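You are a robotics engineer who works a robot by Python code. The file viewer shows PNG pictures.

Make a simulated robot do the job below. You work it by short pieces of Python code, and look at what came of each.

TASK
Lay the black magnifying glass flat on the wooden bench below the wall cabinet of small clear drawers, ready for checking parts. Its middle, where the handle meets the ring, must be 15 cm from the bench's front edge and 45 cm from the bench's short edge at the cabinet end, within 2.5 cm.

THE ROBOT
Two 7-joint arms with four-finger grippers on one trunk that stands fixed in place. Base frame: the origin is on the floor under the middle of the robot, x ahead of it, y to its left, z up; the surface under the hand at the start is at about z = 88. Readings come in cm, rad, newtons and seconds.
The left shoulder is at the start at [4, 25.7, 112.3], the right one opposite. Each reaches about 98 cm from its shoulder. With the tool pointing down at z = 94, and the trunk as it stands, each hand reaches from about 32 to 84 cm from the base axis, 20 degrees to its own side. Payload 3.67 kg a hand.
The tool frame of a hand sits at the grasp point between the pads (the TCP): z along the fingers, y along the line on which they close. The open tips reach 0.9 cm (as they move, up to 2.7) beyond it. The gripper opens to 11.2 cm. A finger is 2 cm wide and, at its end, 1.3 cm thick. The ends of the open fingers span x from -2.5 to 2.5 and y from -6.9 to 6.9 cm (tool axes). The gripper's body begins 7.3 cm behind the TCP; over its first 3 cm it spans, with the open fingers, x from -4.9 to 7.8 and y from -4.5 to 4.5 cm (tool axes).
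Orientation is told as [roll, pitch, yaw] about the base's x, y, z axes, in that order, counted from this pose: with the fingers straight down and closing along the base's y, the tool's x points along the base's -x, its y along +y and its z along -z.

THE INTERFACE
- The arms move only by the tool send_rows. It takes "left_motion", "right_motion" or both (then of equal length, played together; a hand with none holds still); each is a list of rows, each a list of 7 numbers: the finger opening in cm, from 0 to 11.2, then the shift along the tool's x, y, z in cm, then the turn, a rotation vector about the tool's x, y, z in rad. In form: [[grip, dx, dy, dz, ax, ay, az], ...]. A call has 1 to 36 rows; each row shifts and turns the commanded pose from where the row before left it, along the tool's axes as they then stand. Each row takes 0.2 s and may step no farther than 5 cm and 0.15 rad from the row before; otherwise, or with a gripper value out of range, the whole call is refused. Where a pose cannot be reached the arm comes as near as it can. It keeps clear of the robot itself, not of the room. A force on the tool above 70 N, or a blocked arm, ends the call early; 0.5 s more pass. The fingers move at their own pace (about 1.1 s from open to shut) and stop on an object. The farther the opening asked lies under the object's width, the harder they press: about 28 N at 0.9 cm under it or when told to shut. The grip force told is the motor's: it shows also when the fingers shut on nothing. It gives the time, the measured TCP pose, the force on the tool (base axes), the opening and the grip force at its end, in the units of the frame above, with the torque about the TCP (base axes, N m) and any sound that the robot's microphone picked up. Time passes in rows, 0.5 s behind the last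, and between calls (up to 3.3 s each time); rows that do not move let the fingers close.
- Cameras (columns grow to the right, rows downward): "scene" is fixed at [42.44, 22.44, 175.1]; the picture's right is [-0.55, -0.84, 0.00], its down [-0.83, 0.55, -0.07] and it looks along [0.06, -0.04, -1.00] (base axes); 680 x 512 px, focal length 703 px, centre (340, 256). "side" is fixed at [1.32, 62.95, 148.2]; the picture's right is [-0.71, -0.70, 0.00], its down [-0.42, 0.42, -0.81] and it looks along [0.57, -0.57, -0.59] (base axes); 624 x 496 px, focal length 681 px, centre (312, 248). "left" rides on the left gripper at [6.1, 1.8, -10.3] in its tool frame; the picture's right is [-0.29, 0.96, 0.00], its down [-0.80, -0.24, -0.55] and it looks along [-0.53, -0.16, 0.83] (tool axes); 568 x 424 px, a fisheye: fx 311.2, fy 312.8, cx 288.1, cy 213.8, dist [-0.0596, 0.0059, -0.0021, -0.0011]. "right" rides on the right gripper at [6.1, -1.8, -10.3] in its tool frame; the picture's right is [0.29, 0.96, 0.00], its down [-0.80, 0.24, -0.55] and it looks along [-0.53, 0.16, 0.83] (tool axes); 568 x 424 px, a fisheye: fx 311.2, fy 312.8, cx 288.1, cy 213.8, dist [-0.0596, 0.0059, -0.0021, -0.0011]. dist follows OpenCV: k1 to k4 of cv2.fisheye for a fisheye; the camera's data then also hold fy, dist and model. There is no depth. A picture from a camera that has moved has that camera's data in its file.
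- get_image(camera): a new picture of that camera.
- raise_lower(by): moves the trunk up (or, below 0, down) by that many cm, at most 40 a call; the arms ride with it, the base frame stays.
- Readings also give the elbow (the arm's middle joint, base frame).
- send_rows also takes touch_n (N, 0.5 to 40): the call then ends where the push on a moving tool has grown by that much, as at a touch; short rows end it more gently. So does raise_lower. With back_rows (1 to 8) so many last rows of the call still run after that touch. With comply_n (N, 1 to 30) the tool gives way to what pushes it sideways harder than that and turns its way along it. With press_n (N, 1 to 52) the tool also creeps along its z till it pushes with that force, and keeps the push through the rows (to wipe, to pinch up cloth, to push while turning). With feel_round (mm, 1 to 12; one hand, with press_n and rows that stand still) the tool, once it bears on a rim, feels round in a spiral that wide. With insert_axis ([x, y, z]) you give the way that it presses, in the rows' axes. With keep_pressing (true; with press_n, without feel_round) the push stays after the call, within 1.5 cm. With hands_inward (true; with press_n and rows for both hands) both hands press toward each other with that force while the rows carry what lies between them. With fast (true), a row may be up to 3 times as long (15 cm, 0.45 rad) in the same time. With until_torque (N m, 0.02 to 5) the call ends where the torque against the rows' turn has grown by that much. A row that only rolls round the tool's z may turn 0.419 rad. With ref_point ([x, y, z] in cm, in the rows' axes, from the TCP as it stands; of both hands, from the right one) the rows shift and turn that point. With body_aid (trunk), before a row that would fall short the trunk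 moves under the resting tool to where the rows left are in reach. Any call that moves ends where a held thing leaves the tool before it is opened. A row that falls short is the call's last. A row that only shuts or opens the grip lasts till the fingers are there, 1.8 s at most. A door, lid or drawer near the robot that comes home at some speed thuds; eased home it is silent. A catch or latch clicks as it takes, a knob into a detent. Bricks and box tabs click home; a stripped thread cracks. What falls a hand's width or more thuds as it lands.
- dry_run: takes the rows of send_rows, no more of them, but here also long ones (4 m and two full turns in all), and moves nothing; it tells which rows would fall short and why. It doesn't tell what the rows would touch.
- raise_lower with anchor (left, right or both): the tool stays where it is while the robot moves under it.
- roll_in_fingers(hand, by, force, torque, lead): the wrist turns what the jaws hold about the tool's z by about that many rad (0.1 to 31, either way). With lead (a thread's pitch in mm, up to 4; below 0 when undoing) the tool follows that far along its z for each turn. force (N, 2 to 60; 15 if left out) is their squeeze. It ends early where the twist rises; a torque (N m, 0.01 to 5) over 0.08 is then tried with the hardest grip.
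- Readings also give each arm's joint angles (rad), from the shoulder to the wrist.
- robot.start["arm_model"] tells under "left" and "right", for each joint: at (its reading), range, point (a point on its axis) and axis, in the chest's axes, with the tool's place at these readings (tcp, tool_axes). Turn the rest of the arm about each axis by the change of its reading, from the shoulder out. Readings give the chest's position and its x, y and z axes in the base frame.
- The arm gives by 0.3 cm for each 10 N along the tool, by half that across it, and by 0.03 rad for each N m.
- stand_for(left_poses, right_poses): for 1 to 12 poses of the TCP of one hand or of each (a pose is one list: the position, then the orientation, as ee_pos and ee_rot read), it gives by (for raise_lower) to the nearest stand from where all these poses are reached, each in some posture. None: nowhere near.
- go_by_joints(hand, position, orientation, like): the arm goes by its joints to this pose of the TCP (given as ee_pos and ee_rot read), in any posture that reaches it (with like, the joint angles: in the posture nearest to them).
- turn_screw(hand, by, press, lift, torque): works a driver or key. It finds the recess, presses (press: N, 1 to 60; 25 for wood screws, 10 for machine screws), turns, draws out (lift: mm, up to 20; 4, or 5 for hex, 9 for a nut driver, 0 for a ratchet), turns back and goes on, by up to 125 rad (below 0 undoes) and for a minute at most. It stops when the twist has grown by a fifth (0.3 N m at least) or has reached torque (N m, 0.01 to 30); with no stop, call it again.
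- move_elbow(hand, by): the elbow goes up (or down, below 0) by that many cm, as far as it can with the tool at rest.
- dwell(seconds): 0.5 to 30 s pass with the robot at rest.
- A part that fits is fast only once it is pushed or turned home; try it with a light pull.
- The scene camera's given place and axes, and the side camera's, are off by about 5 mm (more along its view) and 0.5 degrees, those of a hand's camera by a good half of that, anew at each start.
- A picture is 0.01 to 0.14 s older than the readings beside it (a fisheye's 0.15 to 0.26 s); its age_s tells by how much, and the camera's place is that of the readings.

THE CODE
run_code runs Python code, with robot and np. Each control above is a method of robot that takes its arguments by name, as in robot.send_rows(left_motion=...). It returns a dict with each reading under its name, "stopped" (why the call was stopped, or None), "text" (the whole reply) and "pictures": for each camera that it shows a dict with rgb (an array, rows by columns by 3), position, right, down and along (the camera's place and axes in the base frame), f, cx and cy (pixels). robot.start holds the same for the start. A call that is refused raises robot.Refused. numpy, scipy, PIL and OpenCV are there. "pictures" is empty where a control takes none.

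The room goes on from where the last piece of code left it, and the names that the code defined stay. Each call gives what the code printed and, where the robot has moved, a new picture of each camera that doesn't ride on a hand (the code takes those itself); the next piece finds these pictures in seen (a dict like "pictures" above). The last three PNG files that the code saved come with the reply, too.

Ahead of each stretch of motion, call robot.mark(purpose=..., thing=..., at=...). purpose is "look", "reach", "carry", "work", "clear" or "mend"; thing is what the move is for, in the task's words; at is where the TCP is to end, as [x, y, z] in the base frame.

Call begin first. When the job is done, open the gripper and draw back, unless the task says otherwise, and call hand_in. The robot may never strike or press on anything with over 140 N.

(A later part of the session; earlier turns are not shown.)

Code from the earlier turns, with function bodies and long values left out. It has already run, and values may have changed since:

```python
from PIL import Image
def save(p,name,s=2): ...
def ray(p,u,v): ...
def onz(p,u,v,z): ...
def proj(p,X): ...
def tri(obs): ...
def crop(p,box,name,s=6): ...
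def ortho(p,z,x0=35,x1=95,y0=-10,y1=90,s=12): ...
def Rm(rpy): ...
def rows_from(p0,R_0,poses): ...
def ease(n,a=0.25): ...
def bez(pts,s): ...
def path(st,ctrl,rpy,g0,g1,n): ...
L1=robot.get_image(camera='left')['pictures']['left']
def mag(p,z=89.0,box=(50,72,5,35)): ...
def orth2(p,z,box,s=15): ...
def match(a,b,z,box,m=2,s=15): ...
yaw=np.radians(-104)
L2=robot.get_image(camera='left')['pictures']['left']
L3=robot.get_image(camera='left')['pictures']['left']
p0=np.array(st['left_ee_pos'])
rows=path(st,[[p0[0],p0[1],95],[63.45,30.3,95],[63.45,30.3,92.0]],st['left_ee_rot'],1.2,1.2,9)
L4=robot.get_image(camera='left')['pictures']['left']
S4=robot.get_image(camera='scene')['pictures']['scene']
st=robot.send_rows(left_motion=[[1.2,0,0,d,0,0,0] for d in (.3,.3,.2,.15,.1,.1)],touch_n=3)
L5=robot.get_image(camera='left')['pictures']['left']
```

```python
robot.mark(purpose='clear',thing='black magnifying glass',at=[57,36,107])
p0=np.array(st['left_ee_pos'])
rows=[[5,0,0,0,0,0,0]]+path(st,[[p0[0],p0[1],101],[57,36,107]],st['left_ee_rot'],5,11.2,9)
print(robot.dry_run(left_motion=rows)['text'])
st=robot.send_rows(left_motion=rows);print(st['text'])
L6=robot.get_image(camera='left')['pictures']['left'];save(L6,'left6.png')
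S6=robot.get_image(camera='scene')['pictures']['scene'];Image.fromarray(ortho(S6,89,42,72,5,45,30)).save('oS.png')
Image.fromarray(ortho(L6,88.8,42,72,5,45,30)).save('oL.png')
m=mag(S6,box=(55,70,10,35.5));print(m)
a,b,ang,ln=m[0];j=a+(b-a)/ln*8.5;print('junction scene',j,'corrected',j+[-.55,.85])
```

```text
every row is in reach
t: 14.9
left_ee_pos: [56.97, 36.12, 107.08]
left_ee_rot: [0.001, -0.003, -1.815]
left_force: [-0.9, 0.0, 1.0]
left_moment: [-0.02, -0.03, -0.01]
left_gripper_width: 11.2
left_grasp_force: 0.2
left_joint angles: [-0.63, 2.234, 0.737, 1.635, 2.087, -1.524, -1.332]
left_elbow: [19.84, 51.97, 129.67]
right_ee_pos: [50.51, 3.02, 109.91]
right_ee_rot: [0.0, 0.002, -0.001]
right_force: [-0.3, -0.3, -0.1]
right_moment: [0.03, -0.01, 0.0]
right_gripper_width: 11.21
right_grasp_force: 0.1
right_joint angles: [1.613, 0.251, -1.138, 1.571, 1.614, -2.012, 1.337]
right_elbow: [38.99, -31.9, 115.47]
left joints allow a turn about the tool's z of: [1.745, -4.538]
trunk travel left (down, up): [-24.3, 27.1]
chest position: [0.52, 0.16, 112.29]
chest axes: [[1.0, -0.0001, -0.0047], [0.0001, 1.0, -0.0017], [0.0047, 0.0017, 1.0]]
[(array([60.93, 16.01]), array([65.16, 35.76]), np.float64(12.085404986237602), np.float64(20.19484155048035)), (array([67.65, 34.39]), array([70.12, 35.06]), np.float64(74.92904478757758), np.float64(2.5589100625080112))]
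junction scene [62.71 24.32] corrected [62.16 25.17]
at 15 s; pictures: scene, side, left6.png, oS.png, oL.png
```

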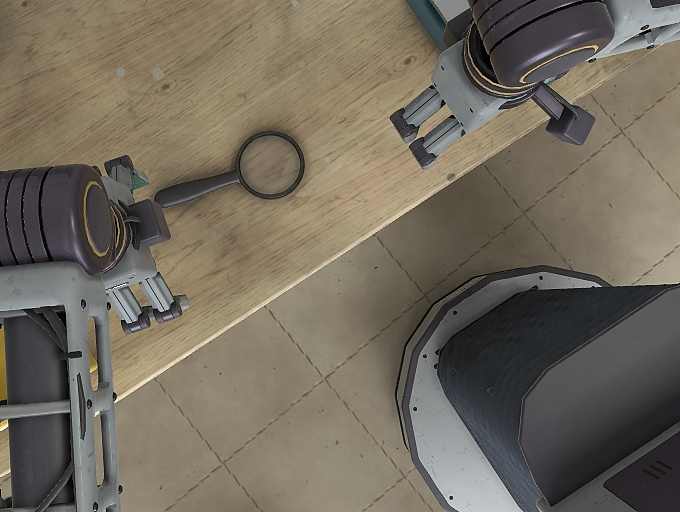

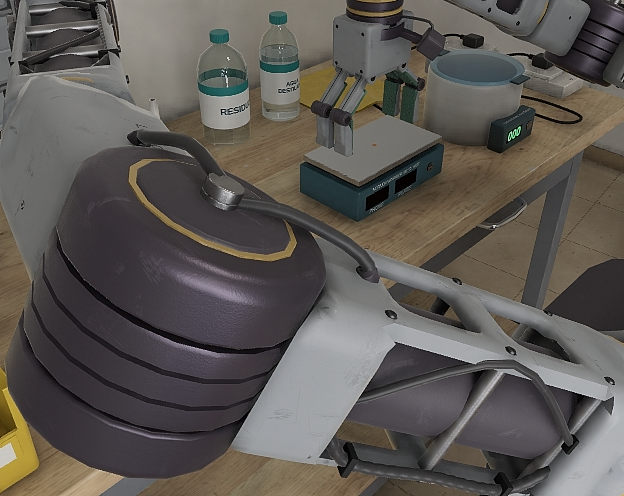

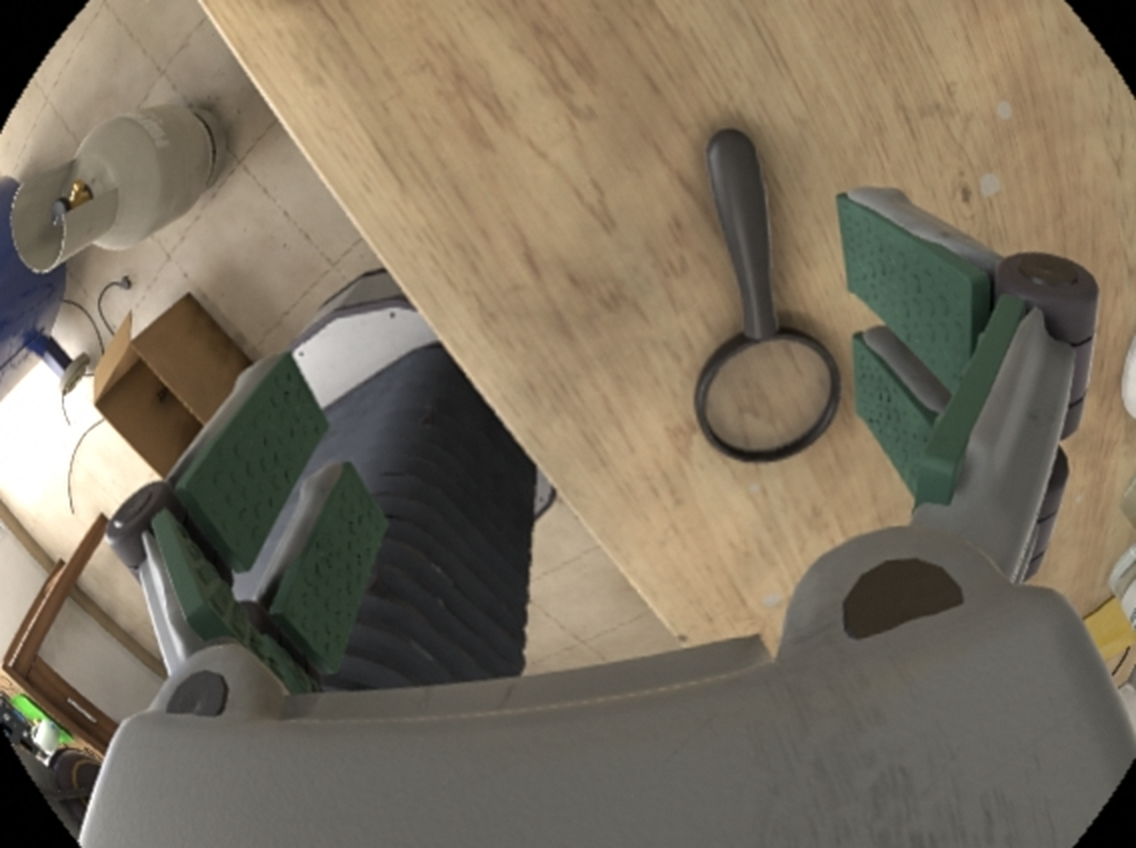

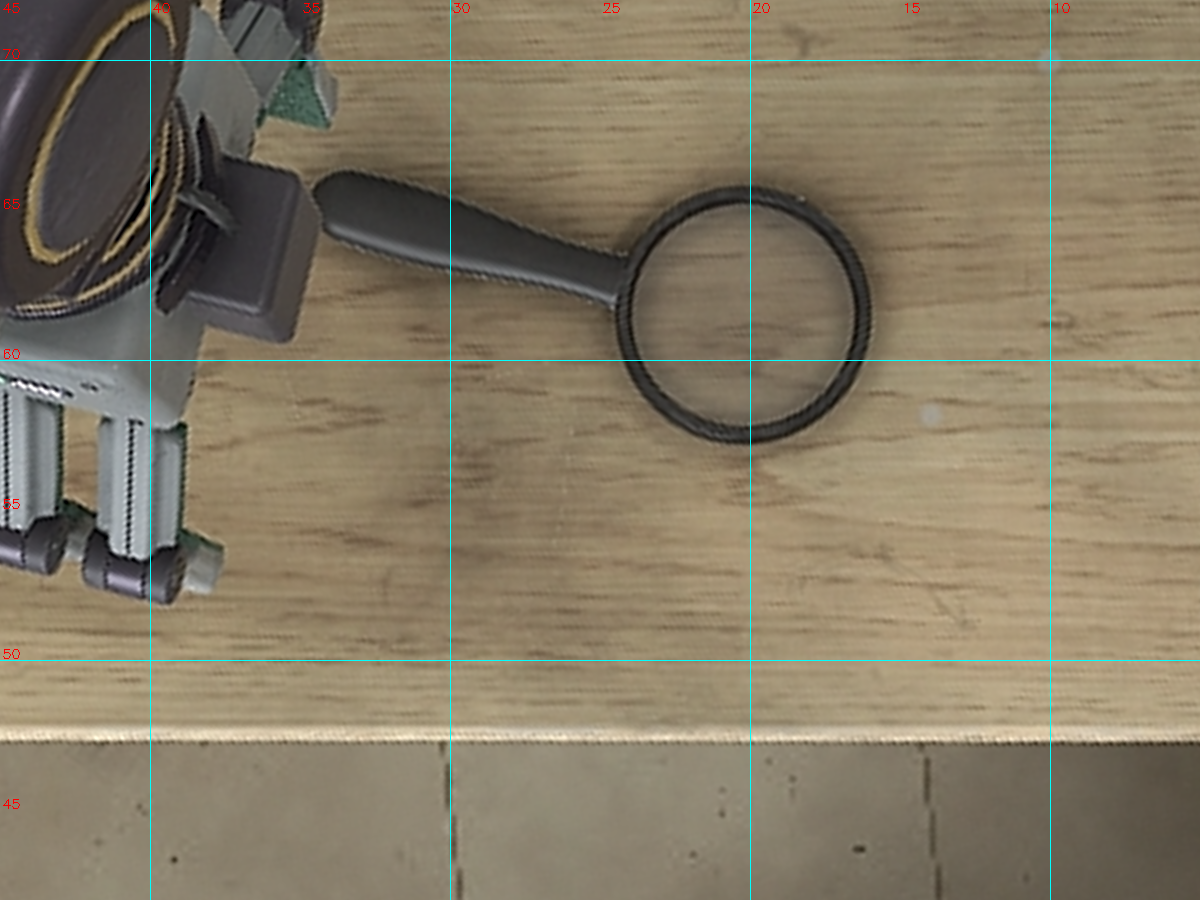

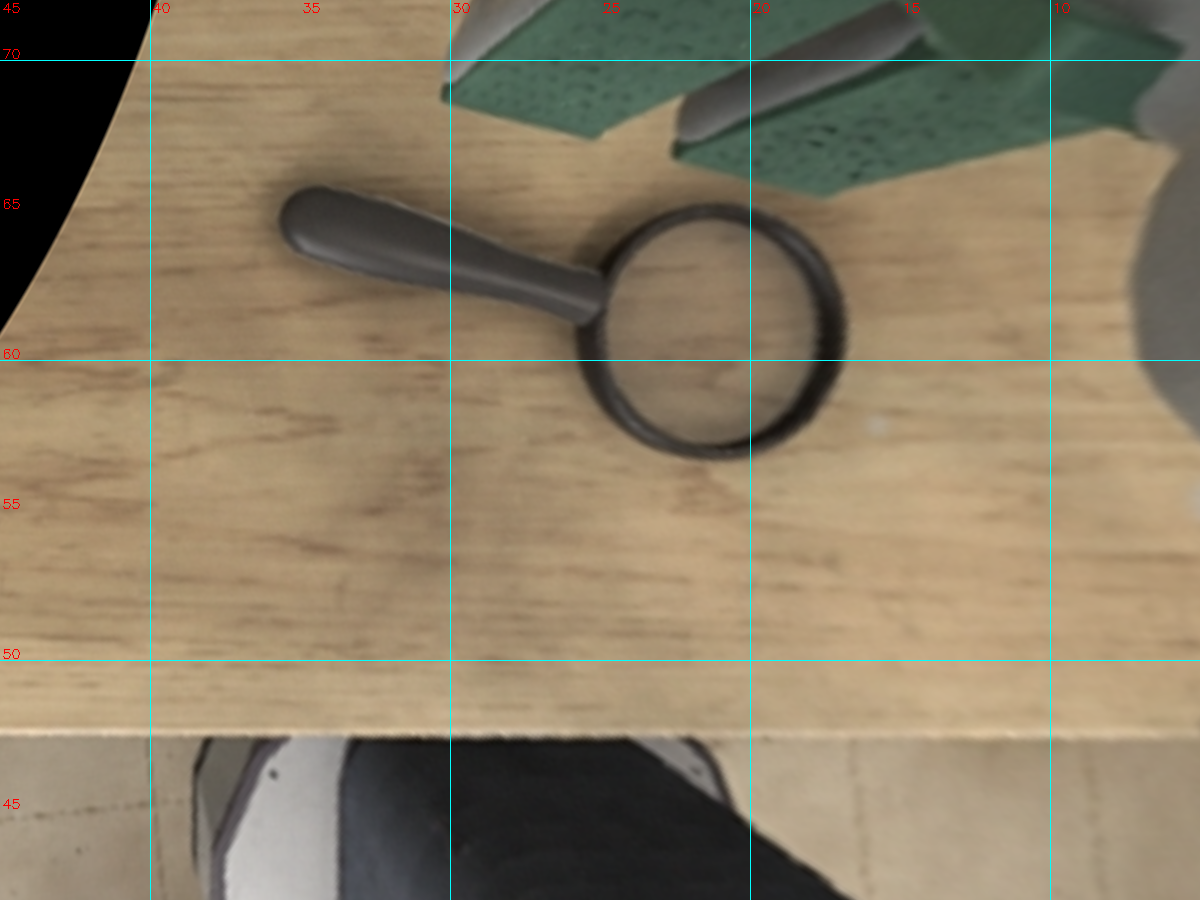

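Request:
hand_in()

```text
Handed in.
```

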